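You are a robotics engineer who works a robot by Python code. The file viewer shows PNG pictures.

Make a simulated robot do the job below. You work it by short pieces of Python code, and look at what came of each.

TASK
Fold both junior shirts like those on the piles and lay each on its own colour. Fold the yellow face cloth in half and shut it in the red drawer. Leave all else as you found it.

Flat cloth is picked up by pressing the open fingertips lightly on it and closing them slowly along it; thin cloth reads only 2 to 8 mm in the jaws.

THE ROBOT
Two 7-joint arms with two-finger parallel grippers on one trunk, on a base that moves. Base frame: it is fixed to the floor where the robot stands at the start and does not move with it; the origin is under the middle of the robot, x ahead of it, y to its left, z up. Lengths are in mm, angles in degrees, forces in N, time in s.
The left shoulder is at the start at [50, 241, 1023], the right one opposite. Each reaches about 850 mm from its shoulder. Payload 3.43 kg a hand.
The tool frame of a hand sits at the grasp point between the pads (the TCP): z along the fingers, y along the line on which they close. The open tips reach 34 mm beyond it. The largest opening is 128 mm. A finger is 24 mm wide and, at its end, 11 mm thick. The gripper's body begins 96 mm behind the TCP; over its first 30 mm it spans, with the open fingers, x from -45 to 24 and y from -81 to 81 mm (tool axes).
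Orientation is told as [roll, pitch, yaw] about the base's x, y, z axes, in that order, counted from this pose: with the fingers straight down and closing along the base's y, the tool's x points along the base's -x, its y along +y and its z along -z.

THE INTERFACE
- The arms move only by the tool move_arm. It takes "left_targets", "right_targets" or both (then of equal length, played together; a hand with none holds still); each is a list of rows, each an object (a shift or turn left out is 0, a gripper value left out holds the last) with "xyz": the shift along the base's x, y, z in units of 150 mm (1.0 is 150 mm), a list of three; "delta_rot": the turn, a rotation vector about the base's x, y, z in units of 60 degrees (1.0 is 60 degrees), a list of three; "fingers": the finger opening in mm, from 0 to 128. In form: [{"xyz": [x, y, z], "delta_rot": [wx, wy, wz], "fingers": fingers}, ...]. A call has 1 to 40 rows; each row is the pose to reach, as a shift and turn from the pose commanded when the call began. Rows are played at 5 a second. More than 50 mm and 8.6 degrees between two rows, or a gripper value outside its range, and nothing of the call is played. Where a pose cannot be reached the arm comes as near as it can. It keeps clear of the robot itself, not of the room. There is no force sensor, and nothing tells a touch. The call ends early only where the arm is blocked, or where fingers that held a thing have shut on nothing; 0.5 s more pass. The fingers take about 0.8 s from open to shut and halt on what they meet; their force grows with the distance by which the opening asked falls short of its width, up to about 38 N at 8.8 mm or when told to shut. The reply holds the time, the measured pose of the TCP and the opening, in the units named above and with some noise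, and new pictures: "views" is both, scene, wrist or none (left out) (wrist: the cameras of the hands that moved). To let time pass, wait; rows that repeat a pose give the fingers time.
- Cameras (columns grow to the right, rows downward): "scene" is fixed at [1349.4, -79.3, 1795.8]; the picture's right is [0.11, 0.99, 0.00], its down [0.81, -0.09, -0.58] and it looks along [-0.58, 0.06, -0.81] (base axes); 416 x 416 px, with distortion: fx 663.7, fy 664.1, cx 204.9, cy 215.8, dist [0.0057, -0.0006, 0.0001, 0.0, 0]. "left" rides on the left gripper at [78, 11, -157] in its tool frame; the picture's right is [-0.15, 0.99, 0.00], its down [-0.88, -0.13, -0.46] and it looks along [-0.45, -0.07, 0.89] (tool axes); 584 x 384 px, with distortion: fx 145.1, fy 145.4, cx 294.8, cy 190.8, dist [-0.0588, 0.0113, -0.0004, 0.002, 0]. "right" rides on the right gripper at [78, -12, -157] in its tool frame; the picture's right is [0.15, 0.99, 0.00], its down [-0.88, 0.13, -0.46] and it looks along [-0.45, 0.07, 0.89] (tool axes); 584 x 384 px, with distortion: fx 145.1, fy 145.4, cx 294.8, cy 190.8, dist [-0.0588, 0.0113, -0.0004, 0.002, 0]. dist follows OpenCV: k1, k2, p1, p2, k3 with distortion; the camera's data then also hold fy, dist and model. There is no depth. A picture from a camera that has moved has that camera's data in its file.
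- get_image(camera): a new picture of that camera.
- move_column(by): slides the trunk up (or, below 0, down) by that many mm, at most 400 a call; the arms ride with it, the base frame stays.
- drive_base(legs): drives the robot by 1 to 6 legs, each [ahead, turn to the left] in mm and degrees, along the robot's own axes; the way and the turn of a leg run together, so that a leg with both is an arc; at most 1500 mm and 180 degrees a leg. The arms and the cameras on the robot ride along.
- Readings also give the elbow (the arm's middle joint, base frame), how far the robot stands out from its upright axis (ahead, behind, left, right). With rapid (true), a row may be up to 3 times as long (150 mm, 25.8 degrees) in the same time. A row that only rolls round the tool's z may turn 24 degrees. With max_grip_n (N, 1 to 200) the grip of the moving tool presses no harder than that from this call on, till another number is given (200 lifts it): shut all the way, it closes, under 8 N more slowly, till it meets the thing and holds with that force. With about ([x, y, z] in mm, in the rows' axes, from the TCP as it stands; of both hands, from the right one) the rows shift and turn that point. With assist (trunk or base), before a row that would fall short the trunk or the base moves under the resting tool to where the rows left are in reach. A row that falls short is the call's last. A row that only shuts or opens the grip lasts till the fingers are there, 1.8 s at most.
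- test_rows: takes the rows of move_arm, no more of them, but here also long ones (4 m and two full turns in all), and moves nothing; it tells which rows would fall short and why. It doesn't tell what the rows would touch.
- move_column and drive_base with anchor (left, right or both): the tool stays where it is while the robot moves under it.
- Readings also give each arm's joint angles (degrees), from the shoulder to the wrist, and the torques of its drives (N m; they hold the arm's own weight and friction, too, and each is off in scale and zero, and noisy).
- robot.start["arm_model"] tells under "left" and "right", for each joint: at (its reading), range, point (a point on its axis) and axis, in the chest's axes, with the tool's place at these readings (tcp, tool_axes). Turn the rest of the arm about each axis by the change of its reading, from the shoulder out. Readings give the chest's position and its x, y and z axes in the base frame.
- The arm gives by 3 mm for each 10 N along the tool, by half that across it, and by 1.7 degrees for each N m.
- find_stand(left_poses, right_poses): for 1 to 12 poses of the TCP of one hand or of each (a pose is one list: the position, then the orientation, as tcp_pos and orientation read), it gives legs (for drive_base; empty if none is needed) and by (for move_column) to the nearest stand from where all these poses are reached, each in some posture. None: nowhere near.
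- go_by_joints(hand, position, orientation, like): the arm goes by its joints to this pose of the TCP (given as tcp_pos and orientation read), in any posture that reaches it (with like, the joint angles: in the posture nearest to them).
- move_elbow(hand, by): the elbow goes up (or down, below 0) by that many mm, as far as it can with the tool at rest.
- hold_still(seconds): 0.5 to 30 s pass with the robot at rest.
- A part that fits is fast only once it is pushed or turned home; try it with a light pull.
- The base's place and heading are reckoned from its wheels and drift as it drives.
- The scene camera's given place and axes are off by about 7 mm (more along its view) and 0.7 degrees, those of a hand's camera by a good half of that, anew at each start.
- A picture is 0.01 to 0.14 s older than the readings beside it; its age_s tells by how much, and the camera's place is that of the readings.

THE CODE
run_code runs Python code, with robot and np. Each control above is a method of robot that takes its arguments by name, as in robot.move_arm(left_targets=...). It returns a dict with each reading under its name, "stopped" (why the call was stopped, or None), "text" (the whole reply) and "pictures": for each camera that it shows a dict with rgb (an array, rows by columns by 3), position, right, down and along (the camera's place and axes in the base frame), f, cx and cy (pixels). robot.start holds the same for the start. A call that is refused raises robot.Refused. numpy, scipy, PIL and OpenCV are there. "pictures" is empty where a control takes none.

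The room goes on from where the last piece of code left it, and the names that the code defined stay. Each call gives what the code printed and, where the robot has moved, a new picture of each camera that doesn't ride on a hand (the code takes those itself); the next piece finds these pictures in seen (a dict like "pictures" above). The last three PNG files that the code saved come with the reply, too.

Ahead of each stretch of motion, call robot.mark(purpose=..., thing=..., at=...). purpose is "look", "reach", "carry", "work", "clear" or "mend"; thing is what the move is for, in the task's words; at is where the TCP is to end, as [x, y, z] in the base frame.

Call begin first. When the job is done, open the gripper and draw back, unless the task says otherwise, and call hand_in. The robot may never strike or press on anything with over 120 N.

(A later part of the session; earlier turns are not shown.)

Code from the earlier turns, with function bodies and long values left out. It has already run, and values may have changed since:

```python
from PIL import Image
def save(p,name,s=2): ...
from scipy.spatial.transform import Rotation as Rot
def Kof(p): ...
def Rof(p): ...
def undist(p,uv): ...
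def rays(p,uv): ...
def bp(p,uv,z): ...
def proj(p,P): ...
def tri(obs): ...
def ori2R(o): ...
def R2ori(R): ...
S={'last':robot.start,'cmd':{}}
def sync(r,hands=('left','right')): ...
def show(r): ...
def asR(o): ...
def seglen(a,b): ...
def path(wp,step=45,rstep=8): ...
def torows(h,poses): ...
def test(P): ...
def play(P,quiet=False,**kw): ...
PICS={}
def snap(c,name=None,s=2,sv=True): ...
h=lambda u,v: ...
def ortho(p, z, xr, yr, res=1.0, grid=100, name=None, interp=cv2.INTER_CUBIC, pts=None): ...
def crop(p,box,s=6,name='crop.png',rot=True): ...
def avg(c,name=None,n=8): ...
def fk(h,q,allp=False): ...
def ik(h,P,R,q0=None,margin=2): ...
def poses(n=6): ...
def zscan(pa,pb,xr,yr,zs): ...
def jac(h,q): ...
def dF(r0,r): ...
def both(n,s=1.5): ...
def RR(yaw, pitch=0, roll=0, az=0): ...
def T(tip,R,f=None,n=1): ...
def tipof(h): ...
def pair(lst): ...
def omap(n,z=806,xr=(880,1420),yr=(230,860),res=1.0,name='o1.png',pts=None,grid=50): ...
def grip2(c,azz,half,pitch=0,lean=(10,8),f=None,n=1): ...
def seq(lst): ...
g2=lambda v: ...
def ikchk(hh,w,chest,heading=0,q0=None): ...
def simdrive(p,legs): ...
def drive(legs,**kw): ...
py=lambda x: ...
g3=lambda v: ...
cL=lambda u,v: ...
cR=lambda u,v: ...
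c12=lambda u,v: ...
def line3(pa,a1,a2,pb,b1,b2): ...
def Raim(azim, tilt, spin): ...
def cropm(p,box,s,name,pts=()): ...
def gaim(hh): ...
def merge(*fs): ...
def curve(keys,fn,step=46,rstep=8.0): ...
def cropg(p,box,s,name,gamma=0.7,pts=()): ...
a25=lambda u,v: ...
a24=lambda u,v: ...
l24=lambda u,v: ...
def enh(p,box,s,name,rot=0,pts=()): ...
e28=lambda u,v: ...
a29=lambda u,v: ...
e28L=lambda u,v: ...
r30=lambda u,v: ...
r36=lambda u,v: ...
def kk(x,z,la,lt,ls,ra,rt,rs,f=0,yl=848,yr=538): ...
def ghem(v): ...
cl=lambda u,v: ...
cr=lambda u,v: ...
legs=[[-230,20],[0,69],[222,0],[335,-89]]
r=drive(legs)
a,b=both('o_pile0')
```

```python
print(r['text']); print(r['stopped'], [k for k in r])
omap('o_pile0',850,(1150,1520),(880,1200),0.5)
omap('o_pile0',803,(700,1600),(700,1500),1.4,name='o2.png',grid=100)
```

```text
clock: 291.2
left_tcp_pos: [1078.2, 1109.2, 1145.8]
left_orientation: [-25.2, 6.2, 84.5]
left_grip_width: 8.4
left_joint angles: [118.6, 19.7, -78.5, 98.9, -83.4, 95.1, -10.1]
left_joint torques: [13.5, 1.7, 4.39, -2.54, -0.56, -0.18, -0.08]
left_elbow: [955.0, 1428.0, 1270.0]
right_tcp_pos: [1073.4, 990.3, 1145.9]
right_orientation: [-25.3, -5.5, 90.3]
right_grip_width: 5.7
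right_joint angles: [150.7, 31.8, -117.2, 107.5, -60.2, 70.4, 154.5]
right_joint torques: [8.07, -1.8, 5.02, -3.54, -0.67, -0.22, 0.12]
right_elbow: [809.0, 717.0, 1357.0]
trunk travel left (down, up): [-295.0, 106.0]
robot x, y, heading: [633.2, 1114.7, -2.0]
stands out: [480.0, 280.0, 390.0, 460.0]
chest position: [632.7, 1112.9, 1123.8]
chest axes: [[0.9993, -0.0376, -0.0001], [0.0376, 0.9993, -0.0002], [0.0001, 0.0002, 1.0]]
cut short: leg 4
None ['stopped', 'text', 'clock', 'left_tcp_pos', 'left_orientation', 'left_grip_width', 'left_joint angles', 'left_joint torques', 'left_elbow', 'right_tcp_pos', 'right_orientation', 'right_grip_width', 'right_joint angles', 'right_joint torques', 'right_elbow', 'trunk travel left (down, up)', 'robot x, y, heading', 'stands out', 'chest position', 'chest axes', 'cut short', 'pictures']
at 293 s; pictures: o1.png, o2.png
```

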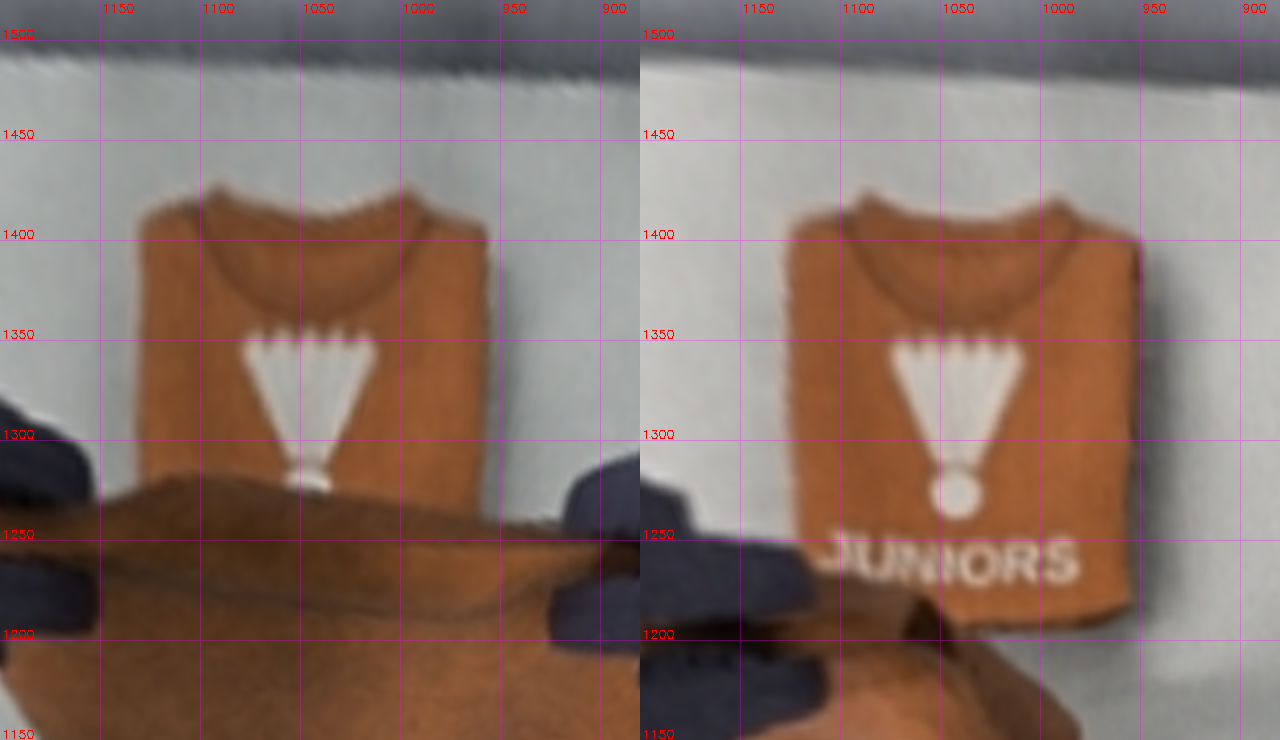

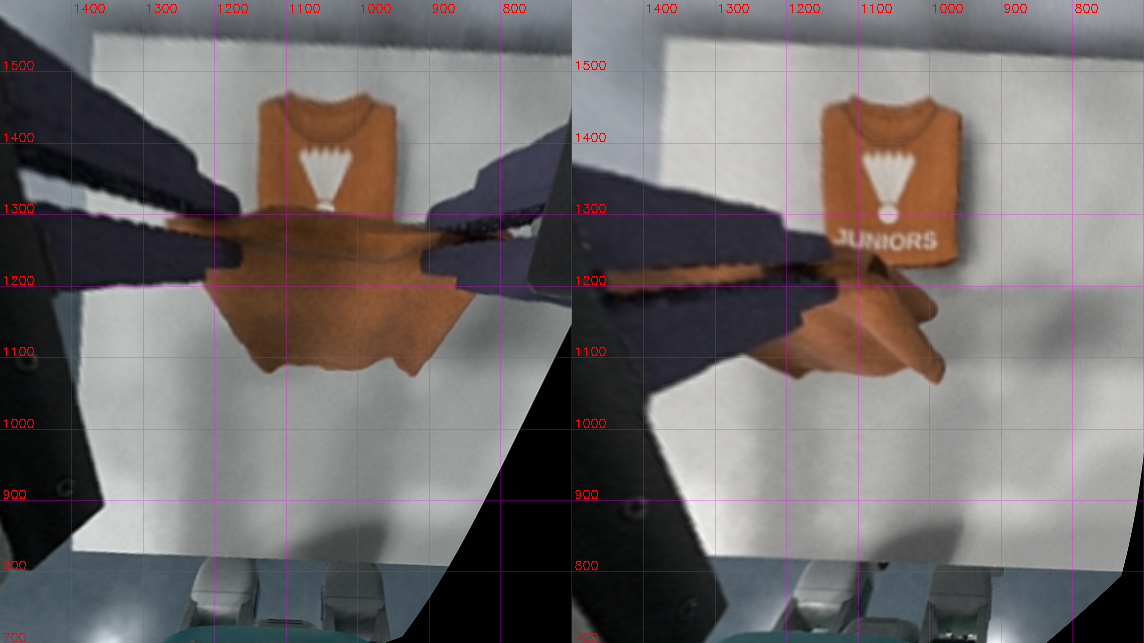

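```python
L=PICS['Lo_pile0'];R_=PICS['Ro_pile0']
print(tipof('left'),tipof('right'))
print('hem R corner',tri([(L,h(675,166)),(R_,h(692,1050-768))]))
print('hem L corner',tri([(L,h(684,312)),(R_,h(656,1158-768))]))
print('collar pts',tri([(L,proj(L,np.array([[1424,1091,850.]]))[0]),(R_,proj(R_,np.array([[1423,1087,850.]]))[0])]) if True else '')
c0=(tipof('left')+tipof('right'))/2; print(c0)
keys=[(0,[c0[0],c0[1],c0[2],-2.2,55.5,-25,7,6]),(5,[1260,1046,1115,-1.5,55.5,-42,7,6]),(10,[1410,1042,1075,-1,55.5,-58,7,6])]
P=curve(keys,g2); t=test(P)
keys2=[(0,[1410,1042,1075,-1,55.5,-58,7,6]),(1,[1410,1042,1050,-1,55.5,-57,7,6]),(6,[1320,1043,958,-1,55.5,-46,7,6]),(11,[1227,1044,868,-1,55.5,-30,7,6])]
for k in keys[1:]+keys2[1:]:
    w=g2(np.array(k[1])); print([ikchk(hh,w[hh],S['last']['chest position'],-2.15) for hh in w])
```

```text
[1092.3 1104.5 1115.2] [1087.9  993.3 1115.3]
hem R corner (array([1050.6,  960.3,  943.9]), [array([-0.1,  0.1]), array([0.1, 0. ])])
hem L corner (array([1056.9, 1106.6,  940.6]), [array([-0.6,  0.1]), array([0.5, 0.1])])
collar pts (array([1433.6, 1091.8,  839.4]), [array([ 0.1, -0. ]), array([-0.1,  0. ])])
[1090.1 1048.9 1115.3]
10 rows: every row is in reach
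[(array([ 114.2,   16.4,  -88.1,   82.6, -104. ,   78.6,  -23.1]), np.float64(0.0002385837685088613)), (array([ 139.2,   23.7, -123.9,   90.5,  -79. ,   53.5,  150.3]), np.float64(0.00020936503037797204))]
[(array([ 105. ,    8.2,  -98.3,   60.7, -121.7,   54.1,  -25.5]), np.float64(0.0006016354315666598)), (array([ 122. ,   14.5, -129.6,   69.5, -101. ,   33.7,  157.6]), np.float64(0.0009458159225116444))]
[(array([ 103. ,    8.3,  -99. ,   61.1, -122.8,   53.3,  -24.3]), np.float64(0.0006072247209618836)), (array([ 119.7,   14.5, -129.6,   69.8, -103.6,   33.2,  159.7]), np.float64(0.0010741659038008896))]
[(array([  98.7,   15.2,  -98.7,   81.4, -123.5,   62.8,  -14.1]), np.float64(0.0005581874898150519)), (array([ 118.6,   22. , -127.8,   89.4, -109.9,   40.7,  169.6]), np.float64(0.0013045011805787354))]
[(array([  93.5,   17.7,  -98.7,   90.4, -115.1,   68.2,  -11.1]), np.float64(0.0004917910566239686)), (array([ 117.2,   23.4, -131. ,   98.5,  -99.2,   42.6,  168. ]), np.float64(0.001070394489661311))]
at 296 s; pictures: scene
```

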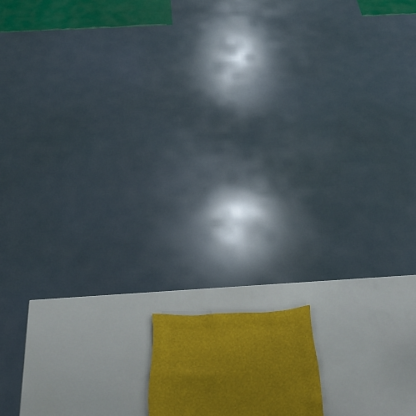

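```python
keys=[(0,[c0[0],c0[1],c0[2],-2.2,55.5,-25,7,6]),(5,[1260,1049,1112,-1.5,55.5,-42,7,6]),(10,[1410,1048,1080,-1,55.5,-58,7,6])]
P=curve(keys,g2); t=test(P)
if 'every row' in t['text']:
    robot.mark(purpose='carry',thing='orange junior shirt, onto the orange pile',at=[float(x) for x in P['left'][-1][0]])
    play(P); a,b=both('o_pile1')
    Image.fromarray(np.vstack([a['rgb'],b['rgb']]).astype(np.uint8)).resize((1168,1536),Image.LANCZOS).save('both.png')
```

```text
10 rows: every row is in reach
t 301.7 stopped None base [633.4, 1114.7, -2.0] chest [632.6, 1112.8, 1124.5]
  left [1382.8, 1107.8, 1098.2] [-58.2, 3.9, 82.9] w 8.4 elb [994.0, 1372.0, 1192.0] q [102.9, 9.5, -93.4, 61.4, -124.3, 56.1, -27.9]
  right [1380.4, 989.8, 1097.9] [-58.0, -3.3, 94.0] w 5.7 elb [943.0, 789.0, 1257.0] q [117.9, 16.3, -120.6, 68.6, -105.6, 39.3, 155.1]
at 303 s; pictures: scene, both.png
```

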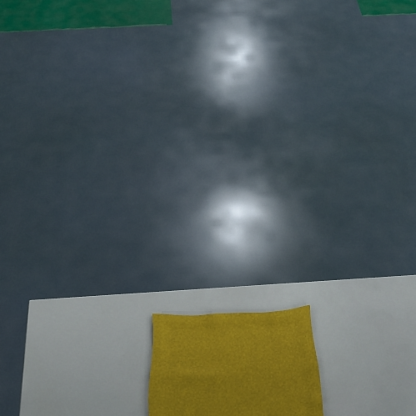

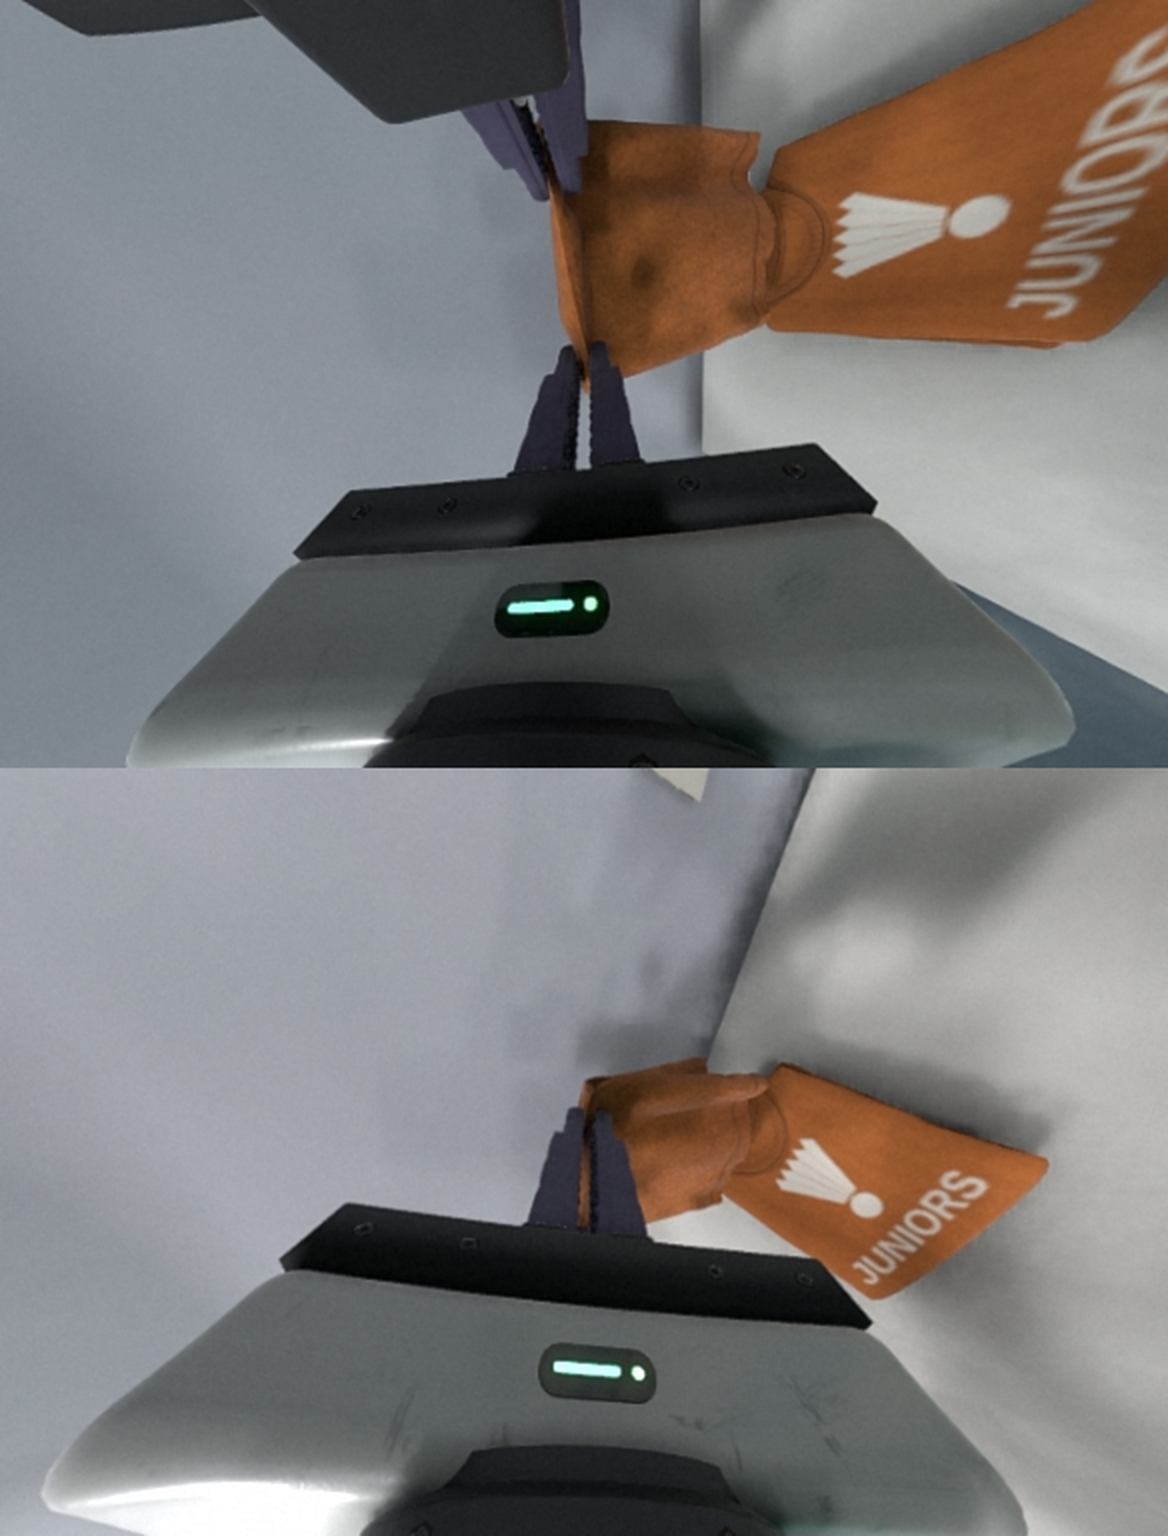

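```python
L=PICS['Lo_pile1'];R_=PICS['Ro_pile1']
print('hem R corner',tri([(L,h(759,133)),(R_,h(770,1081-768))]))
print('hem L corner',tri([(L,h(766,318)),(R_,h(720,1200-768))]))
print('cork',tri([(L,h(979,217)),(R_,h(867,1205-768))]))
print('pile near L',tri([(L,h(1105,338)),(R_,h(877,1299-768))]))
print('pile far R',tri([(L,h(777,149)),(R_,h(781,1066-768))]))
omap('o_pile1',848,(1150,1520),(880,1200),0.5)
im=Image.fromarray(np.hstack([L['rgb'][40:200,270:430],R_['rgb'][110:270,270:430]]).astype(np.uint8)).resize((1280,640),Image.LANCZOS); im.save('c.png')
```

```text
hem R corner (array([1385.8,  960.4,  909.9]), [array([ 2.6, -1.5]), array([-2.3, -0.2])])
hem L corner (array([1385.1, 1108.1,  897.1]), [array([ 2.2, -0.6]), array([-1.6, -0.4])])
cork (array([1277.6, 1048.4,  835.8]), [array([ 1.3, -0.4]), array([-0.6, -0.2])])
pile near L (array([1221.8, 1129.5,  833.6]), [array([ 0.3, -0. ]), array([-0.1, -0.1])])
pile far R (array([1410.9,  956.7,  839.8]), [array([ 1.1, -0.6]), array([-1. , -0.1])])
at 303 s; pictures: o1.png, c.png
```

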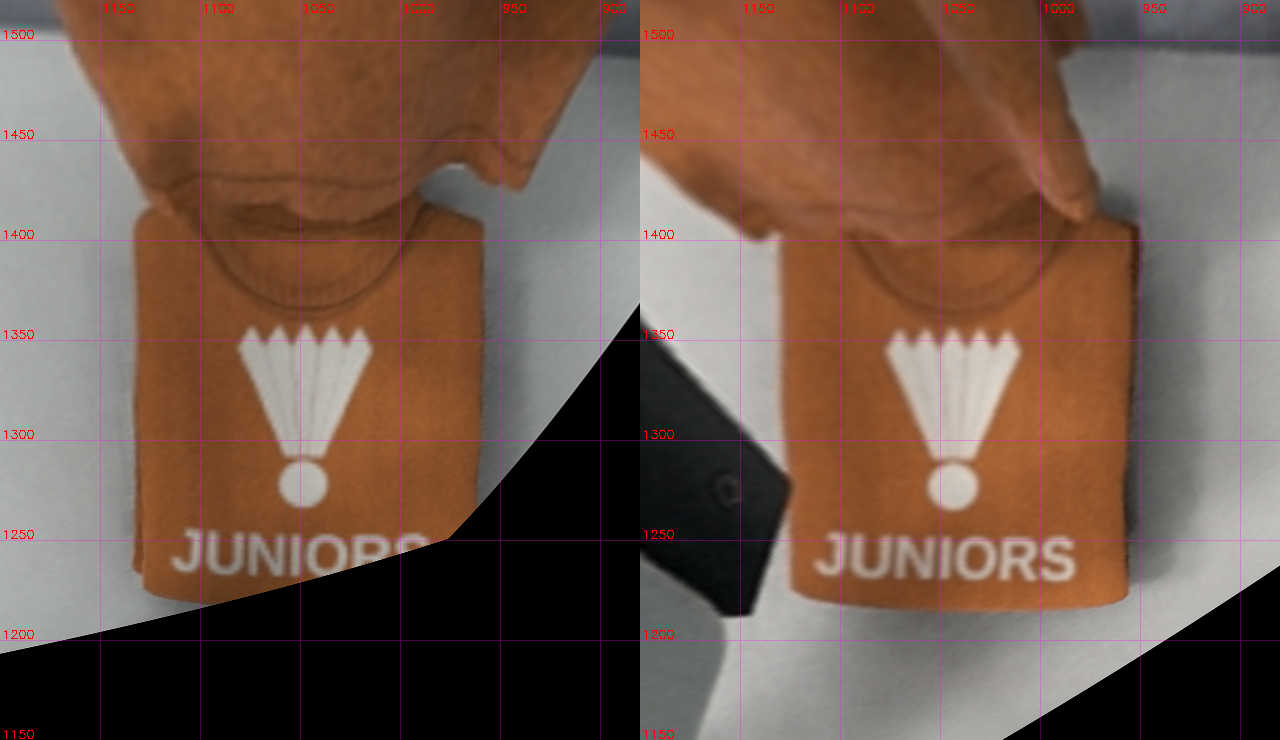

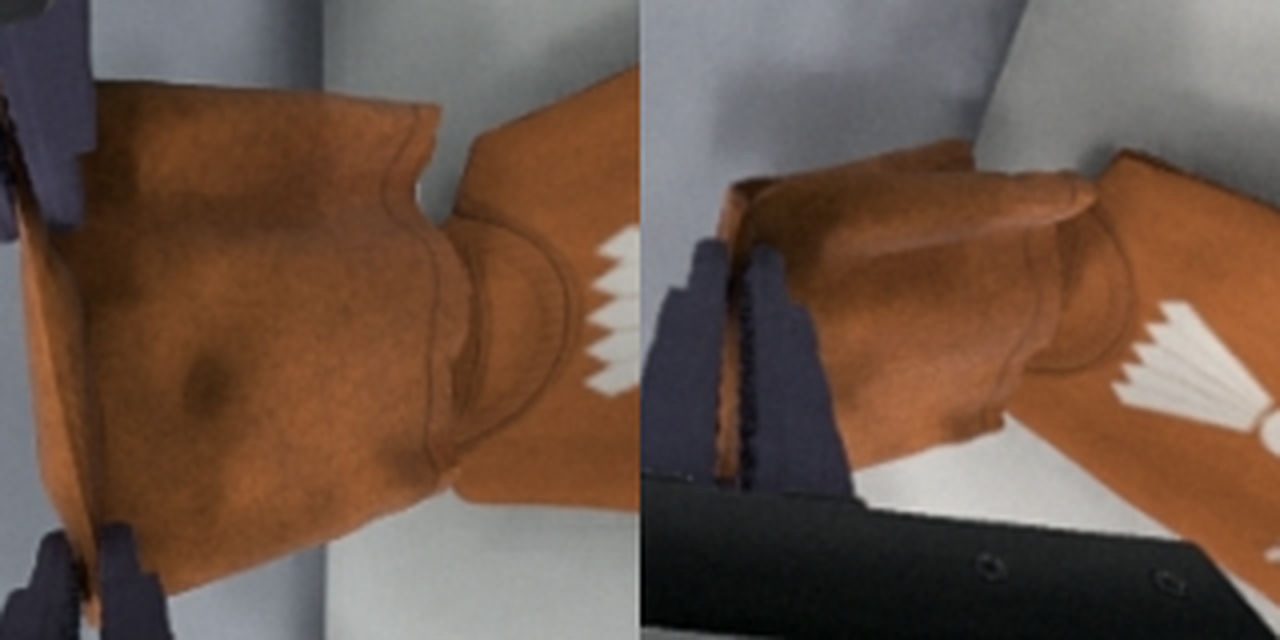

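```python
keys2=[(0,[1410,1048,1080,-1,55.5,-58,7,6]),(2,[1422,1050,1040,-1,55.5,-58,7,6]),(3.5,[1410,1051,1012,-1,55.5,-56,7,6]),(8.5,[1322,1052,932,-1,55.5,-45,7,6]),(13.5,[1233,1052,863,-1,55.5,-30,7,6])]
P=curve(keys2,g2,step=26); t=test(P)
if 'every row' in t['text']:
    robot.mark(purpose='carry',thing='orange junior shirt, onto the orange pile',at=[float(x) for x in P['left'][-1][0]])
    play(P); a,b=both('o_pile2')
    omap('o_pile2',855,(1150,1520),(880,1200),0.5)
```

```text
13 rows: every row is in reach
t 309.5 stopped None base [633.4, 1114.7, -2.0] chest [632.8, 1112.7, 1124.7]
  left [1216.9, 1111.4, 891.8] [-30.3, 6.0, 85.4] w 8.1 elb [995.1, 1422.0, 1131.0] q [91.7, 18.8, -97.6, 90.0, -116.4, 68.1, -12.6]
  right [1215.7, 993.0, 892.5] [-29.8, -5.1, 92.0] w 5.3 elb [944.0, 729.0, 1183.0] q [103.6, 28.3, -113.2, 95.9, -107.3, 55.6, 163.2]
at 311 s; pictures: scene, both.png, o1.png
```

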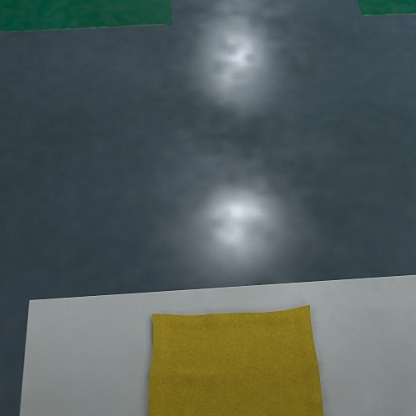

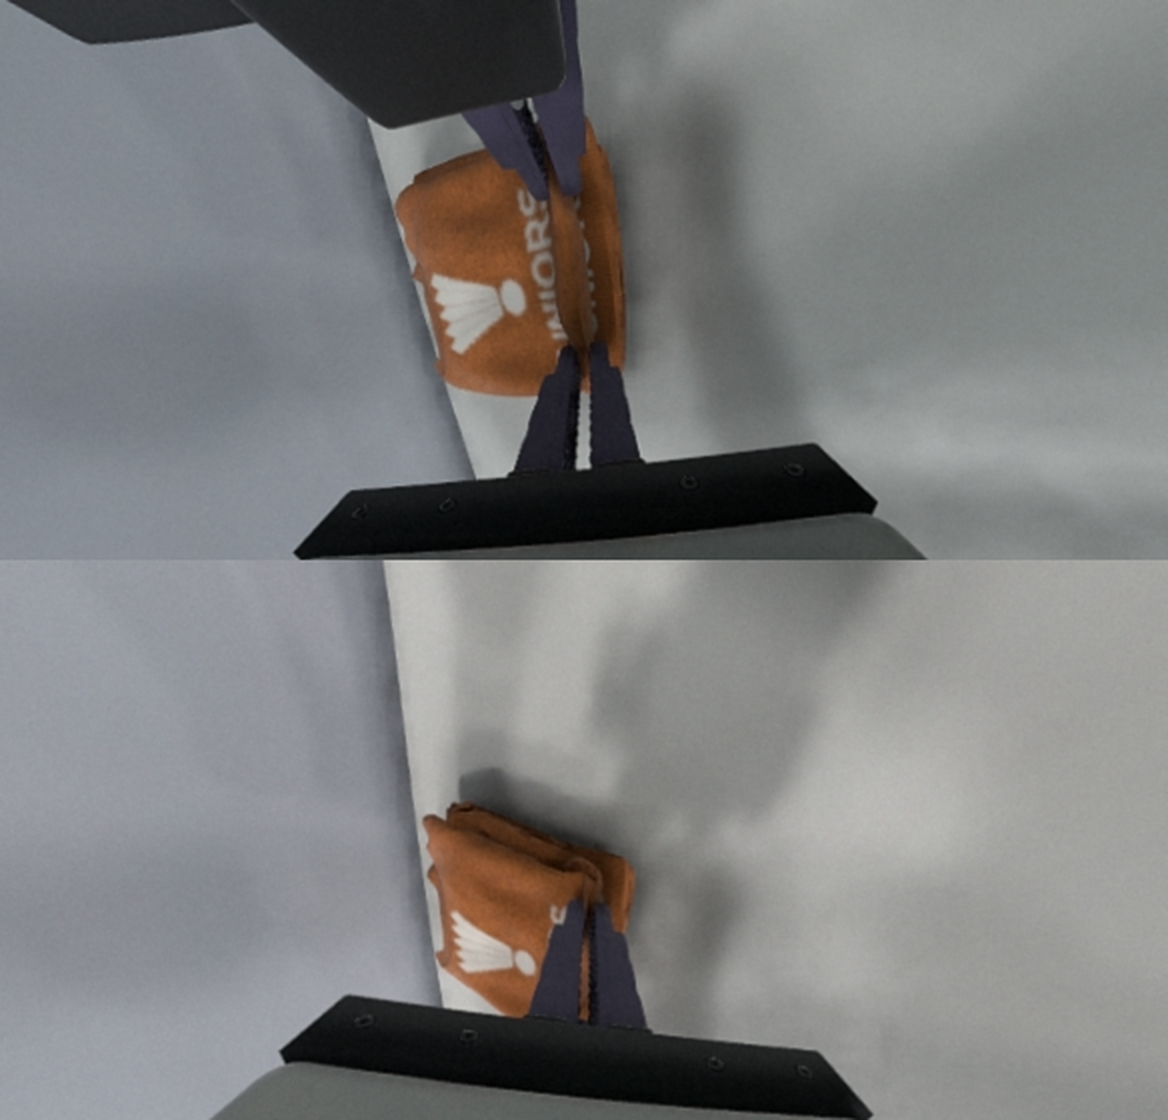

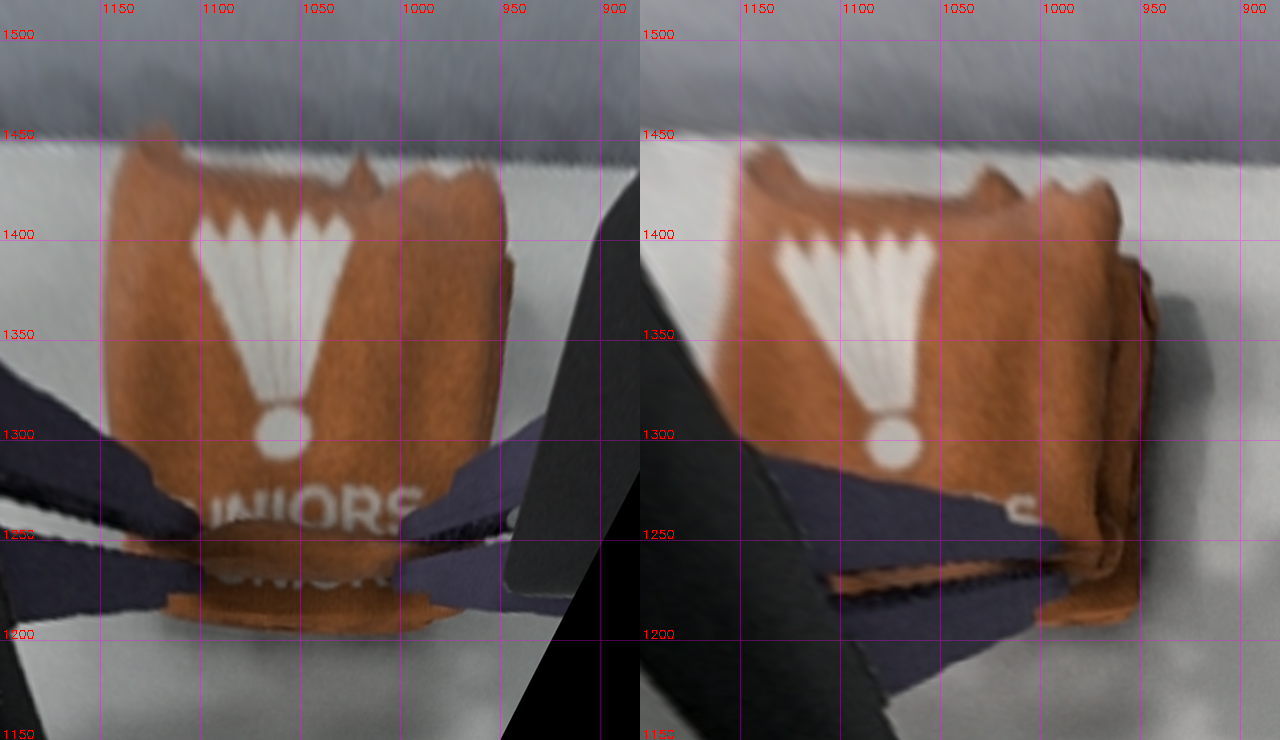

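```python
L=PICS['Lo_pile2'];R_=PICS['Ro_pile2']
def tz(a,b,z=855):
    return tri([(L,proj(L,np.array([[a[0],a[1],z*1.]]))[0]),(R_,proj(R_,np.array([[b[0],b[1],z*1.]]))[0])])
print('cork',tz((1303,1058),(1299,1073)))
print('feather mid',tz((1414,1064),(1404,1095)))
print('collar R',tz((1444,1019),(1436,1025)))
print('collar L',tz((1458,1120),(1448,1136)))
print('shoulder R',tz((1435,957),(1430,969)))
im=Image.fromarray(np.hstack([L['rgb'][50:210,180:340],R_['rgb'][100:260,180:340]]).astype(np.uint8)).resize((1440,720),Image.LANCZOS); im.save('c.png')
```

```text
cork (array([1286.1, 1057.8,  870.6]), [array([ 0.3, -0.1]), array([-0.3,  0. ])])
feather mid (array([1362. , 1062.5,  884.8]), [array([ 0.7, -0.2]), array([-0.6,  0.1])])
collar R (array([1426.7, 1020.8,  862.5]), [array([ 0.9, -0.2]), array([-0.9,  0.1])])
collar L (array([1418.8, 1112.5,  873.6]), [array([ 0.8, -0.3]), array([-0.7,  0.2])])
shoulder R (array([1411.2,  964.4,  867.4]), [array([ 0.4, -0.1]), array([-0.5,  0. ])])
at 311 s; pictures: c.png
```

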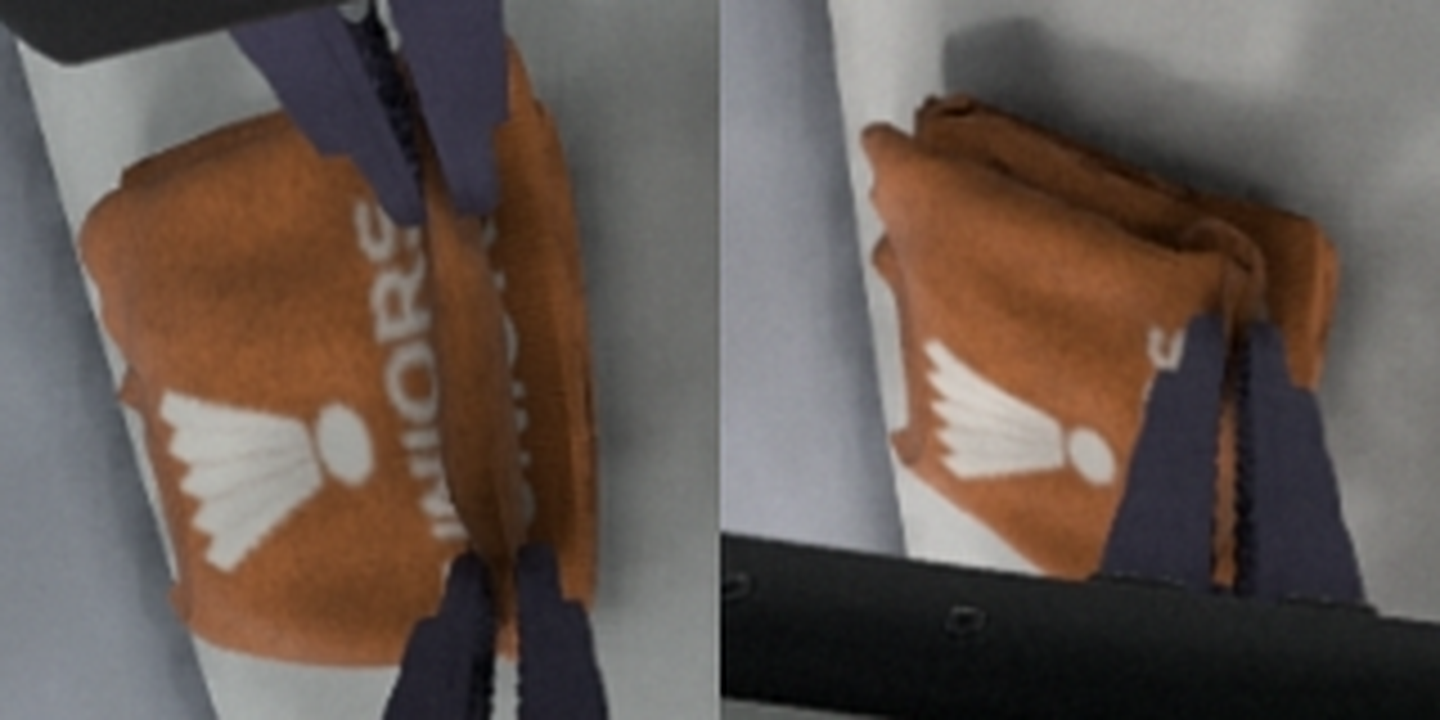

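```python
La=avg('left','La',8); Ra=avg('right','Ra',8)
La=PICS['La'];Ra=PICS['Ra']
im=Image.fromarray(np.hstack([La['rgb'][50:210,180:340],Ra['rgb'][100:260,180:340]]).astype(np.uint8)).resize((1600,800),Image.BICUBIC)
A=np.asarray(im).astype(float); A=255*(A/255)**0.7
Image.fromarray(A.astype(np.uint8)).save('c.png')
```

```text
at 312 s; pictures: c.png
```

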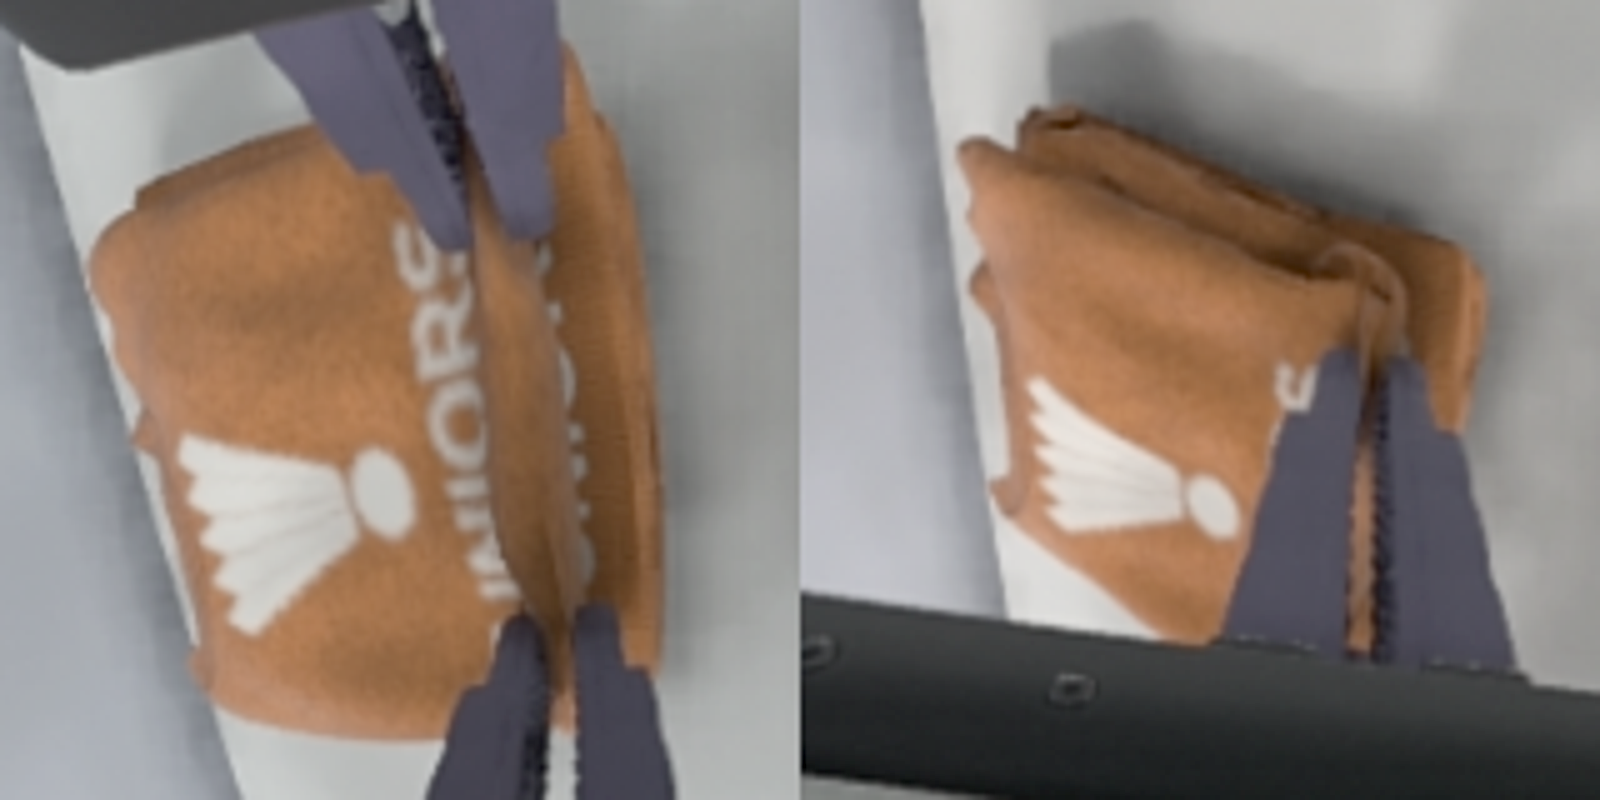

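```python
keys3=[(0,[1233,1052,863,-1,55.5,-30,7,6,0]),(1,[1225,1051,863,-1,55.5,-30,7,6,0]),(3,[1210,1051,864,-1,55.5,-30,7,6,34]),(5,[1190,1051,870,-1,55.5,-30,7,6,50]),(7,[1172,1051,915,-1,60,-28,7,6,50]),(9,[1160,1051,985,-1,75,-22,7,6,50])]
P=path(seq([dict((hh,w[:3]+(n,)) for hh,w in g3(np.array(k[1])).items()) for k,n in zip(keys3[1:],[1,3,2,1,2])])); t=test(P)
if 'every row' in t['text']:
    robot.mark(purpose='clear',thing='orange junior shirt on its pile',at=[float(x) for x in P['left'][-1][0]])
    play(P); a,b=both('o_pile3')
    omap('o_pile3',865,(1150,1520),(880,1200),0.5)
```

```text
10 rows: every row is in reach
t 314.5 stopped None base [633.4, 1114.7, -2.0] chest [632.8, 1112.7, 1124.0]
  left [1148.6, 1130.1, 1016.6] [-22.2, 6.5, 86.2] w 49.9 elb [979.0, 1447.0, 1193.0] q [103.4, 23.7, -86.6, 98.1, -96.1, 84.7, -15.0]
  right [1145.7, 972.4, 1016.7] [-22.3, -5.4, 91.2] w 49.9 elb [900.0, 693.0, 1244.0] q [118.4, 36.2, -105.3, 104.2, -85.3, 71.7, 155.2]
at 315 s; pictures: scene, both.png, o1.png
```

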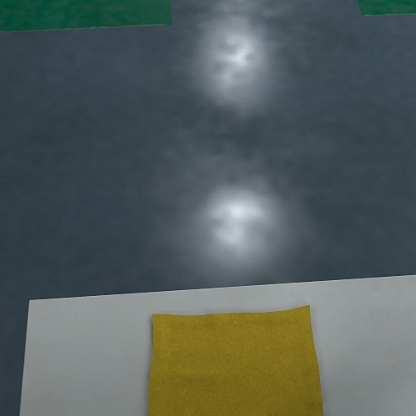

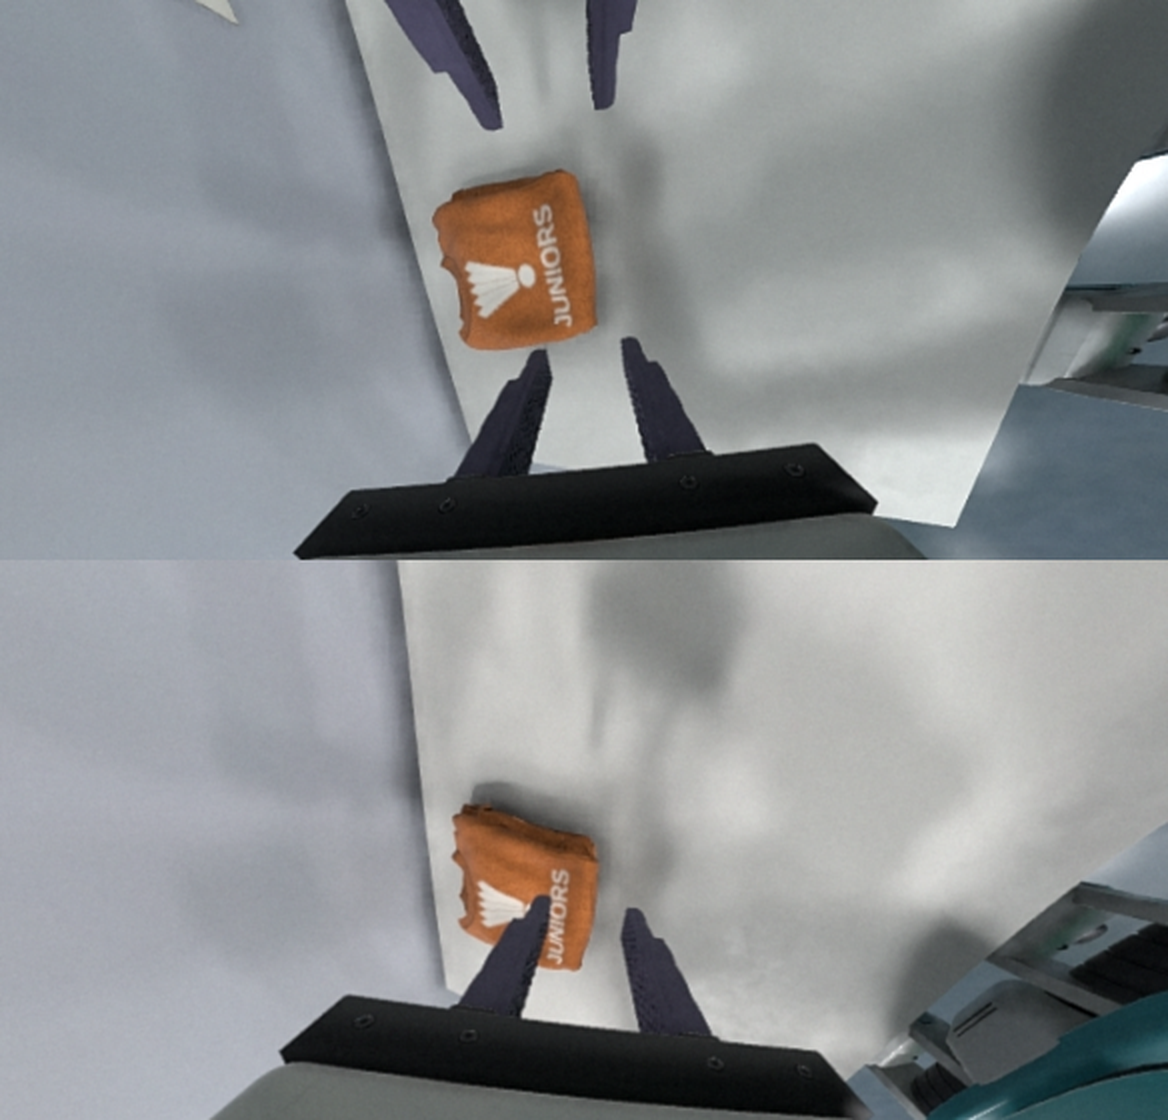

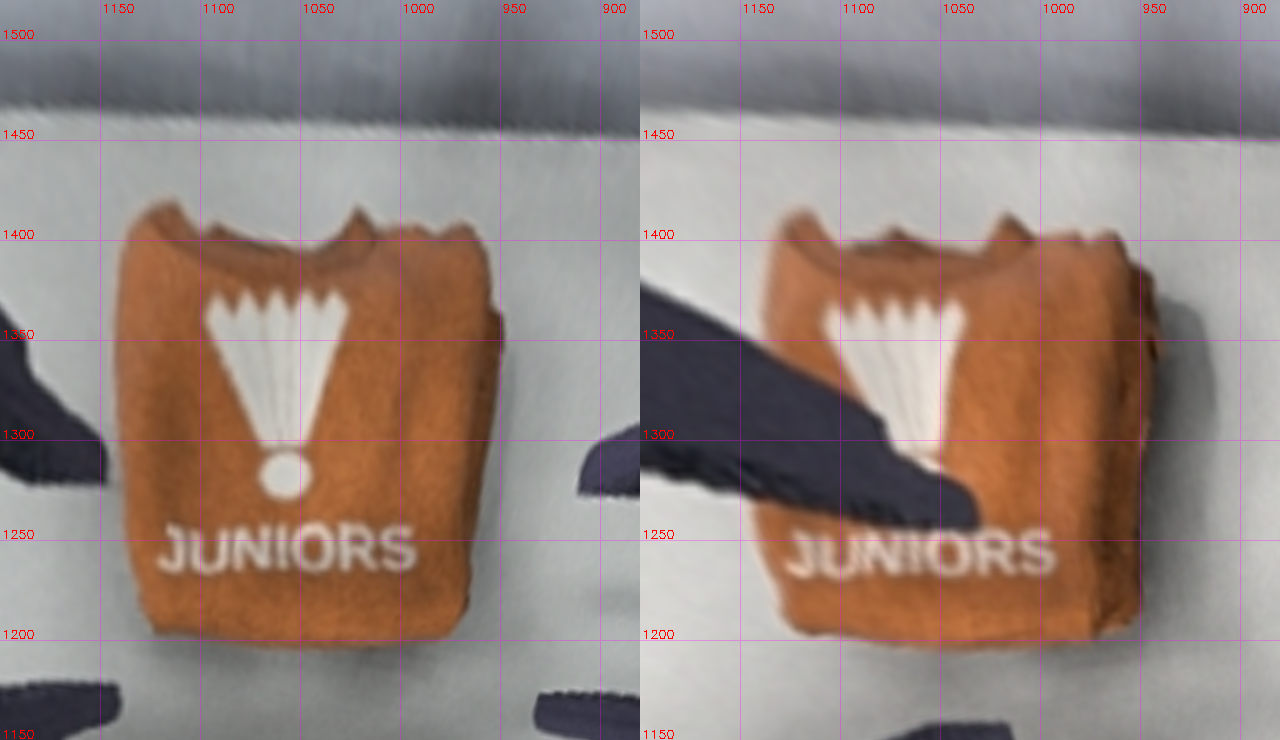

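```python
L=avg('left','La',8); R_=avg('right','Ra',8)
z0=865
for nm,a,b in [('feather mid',(1375,1062),(1371,1074)),('feather L',(1374,1092),(1370,1104)),('feather R',(1374,1032),(1370,1044)),('collar R',(1416,1021),(1413,1016)),('collar L',(1419,1117),(1416,1120)),('shoulder R',(1408,968),(1404,968)),('S',(1245,1000),(1243,1000)),('J',(1245,1114),(1243,1119)),('pile collar',(1407,1092),(1406,1072))]:
    print(nm,tz(a,b,z0))
im=Image.fromarray(np.hstack([L['rgb'][70:190,200:320],R_['rgb'][105:225,200:320]]).astype(np.uint8)).resize((1680,840),Image.BICUBIC)
A=np.asarray(im).astype(float); A=255*(A/255)**0.75
Image.fromarray(A.astype(np.uint8)).save('c.png')
a=ortho(L,868,(1180,1450),(920,1170),0.35,grid=0);b=ortho(R_,868,(1180,1450),(920,1170),0.35,grid=0)
Image.fromarray(np.hstack([a,b])).save('o1.png')
```

```text
feather mid (array([1355.7, 1062.7,  882.9]), [array([ 0.4, -0.1]), array([-0.4,  0. ])])
feather L (array([1354.7, 1090.8,  883. ]), [array([ 0.4, -0.1]), array([-0.4,  0. ])])
feather R (array([1354.9, 1034.5,  882.7]), [array([ 0.4, -0.1]), array([-0.4,  0. ])])
collar R (array([1422.4, 1019.8,  857.8]), [array([ 0.4, -0.1]), array([-0.4,  0. ])])
collar L (array([1411.3, 1116.1,  870.5]), [array([ 0.3, -0.1]), array([-0.3,  0. ])])
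shoulder R (array([1405.7,  968.3,  865.2]), [array([ 0.5, -0.1]), array([-0.6,  0. ])])
S (array([1243.8, 1000.1,  865.4]), [array([ 0.4, -0.1]), array([-0.4,  0. ])])
J (array([1239.8, 1112.9,  872.9]), [array([ 0.3, -0.1]), array([-0.2,  0. ])])
pile collar (array([1441.4, 1093.8,  832.6]), [array([ 0.3, -0.1]), array([-0.3,  0. ])])
at 315 s; pictures: c.png, o1.png
```

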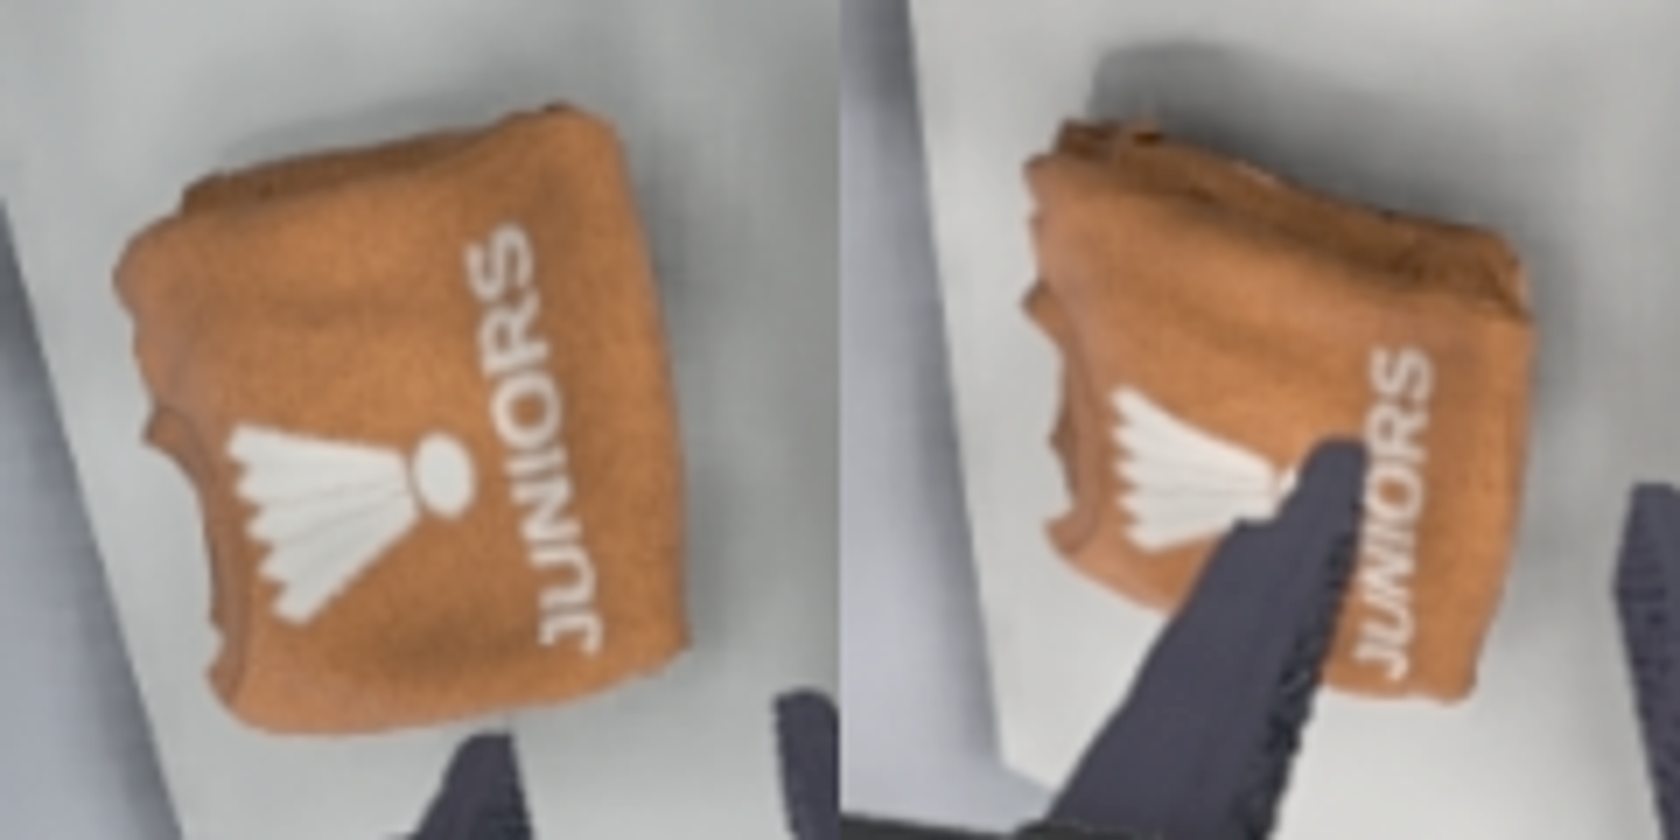

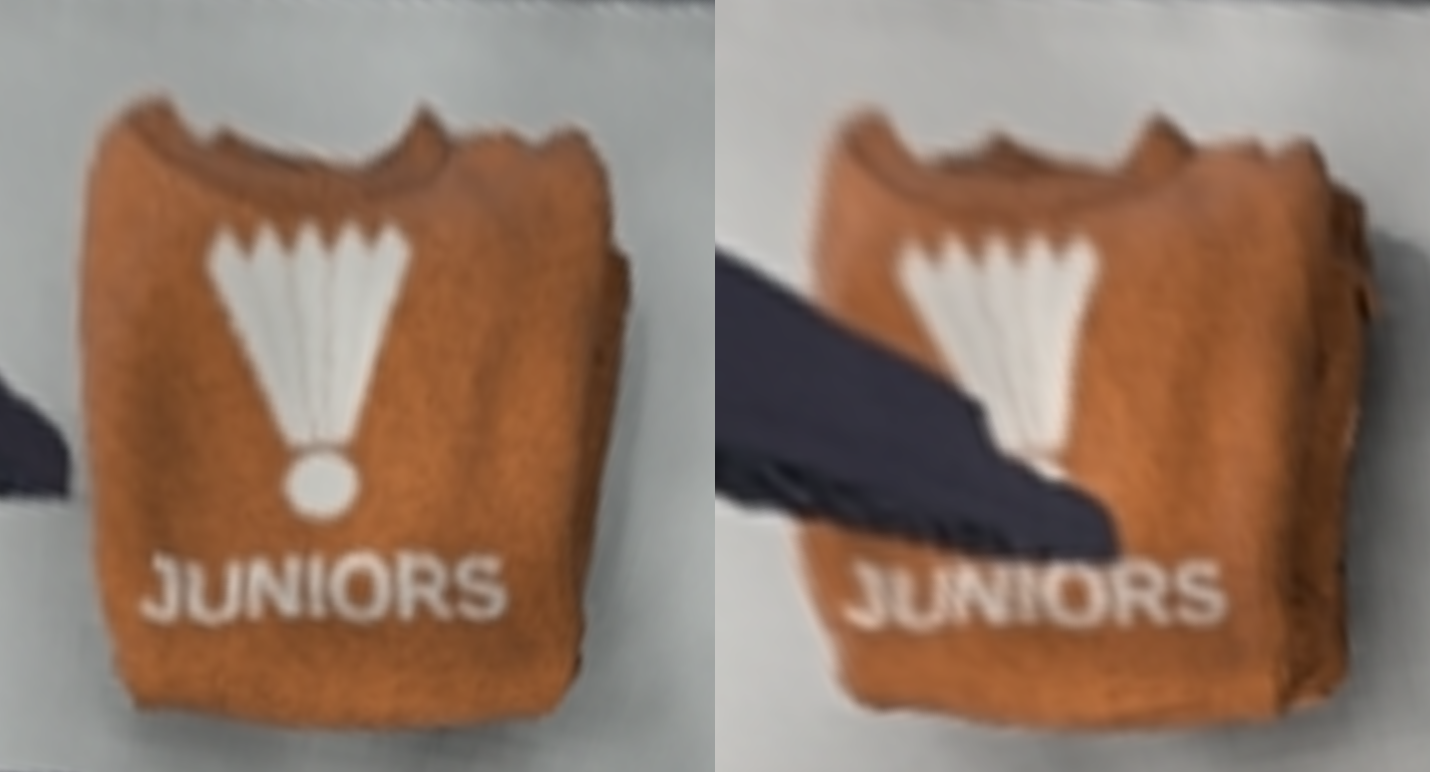

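```python
def Rz(a): return Rot.from_euler('z',a,degrees=True).as_matrix()
def tocur(w,base):
    ch=np.array(S['last']['chest position']); hd=np.degrees(np.arctan2(S['last']['chest axes'][0][1],S['last']['chest axes'][0][0]))
    M=Rz(hd-base[2]); p=M@(w[0]-np.array([base[0]+3,base[1],0]))+np.array([ch[0],ch[1],0])
    return (p,M@w[1])+tuple(w[2:])
def vtest(wp,base):
    P=path({hh:[tocur(w,base) for w in wp[hh]] for hh in wp}); return test(P)
AZ=-2.1
def hov(hh,tip,pitch=0,lean=6,f=50,n=1):
    s=1 if hh=='left' else -1
    return T(tip,RR(90*s,pitch,-s*lean,AZ),f,n)
for bx in (340,):
    base=(bx,20,-2.1)
    wp={'left':[hov('left',[800,170,960])]*2+[hov('left',[800,170,960])]*4,
        'right':[hov('right',[760,-90,960]),hov('right',[740,-20,790],-25,0),hov('right',[768,-20,710],-25,0),hov('right',[660,-20,710],-10,0),hov('right',[560,-20,710],5,0),hov('right',[560,-20,830],5,0)]}
    t=vtest(wp,base)
```

```text
39 rows: every row is in reach
at 315 s; pictures: scene
```

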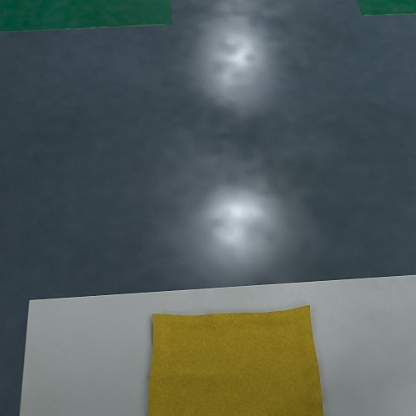

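```python
def two(c,half,pitch=0,lean=6,f=50,n=1,azz=None):
    a=AZ if azz is None else azz
    e=Rz(a)@np.array([0,1.,0]); c=np.array(c,float)
    return {'left':T(c+half*e,RR(90,pitch,-lean,a),f,n),'right':T(c-half*e,RR(-90,pitch,lean,a),f,n)}
for bx in (340,325):
    base=(bx,20,-2.1)
    pre={'left':hov('left',[800,170,960]),'right':T([780,-110,960],RR(-170,0,0,AZ),50)}
    wp=seq([pre,two([850,18,930],95),two([967,18,860],95),two([967,18,802],95),two([960,18,950],95),two([760,10,930],95,-10),two([760,10,800],95,-10),two([640,10,700],95,-10),two([620,10,850],95,0)])
    t=vtest(wp,base)
print(np.round(RR(90,0,-6,0),2), np.round(RR(-90,0,6,0),2))
```

```text
50 rows: every row is in reach
50 rows: every row is in reach
[[-0.  -1.   0. ]
 [-1.   0.  -0.1]
 [ 0.1 -0.  -1. ]] [[-0.   1.   0. ]
 [ 1.   0.   0.1]
 [ 0.1  0.  -1. ]]
at 315 s; pictures: scene
```

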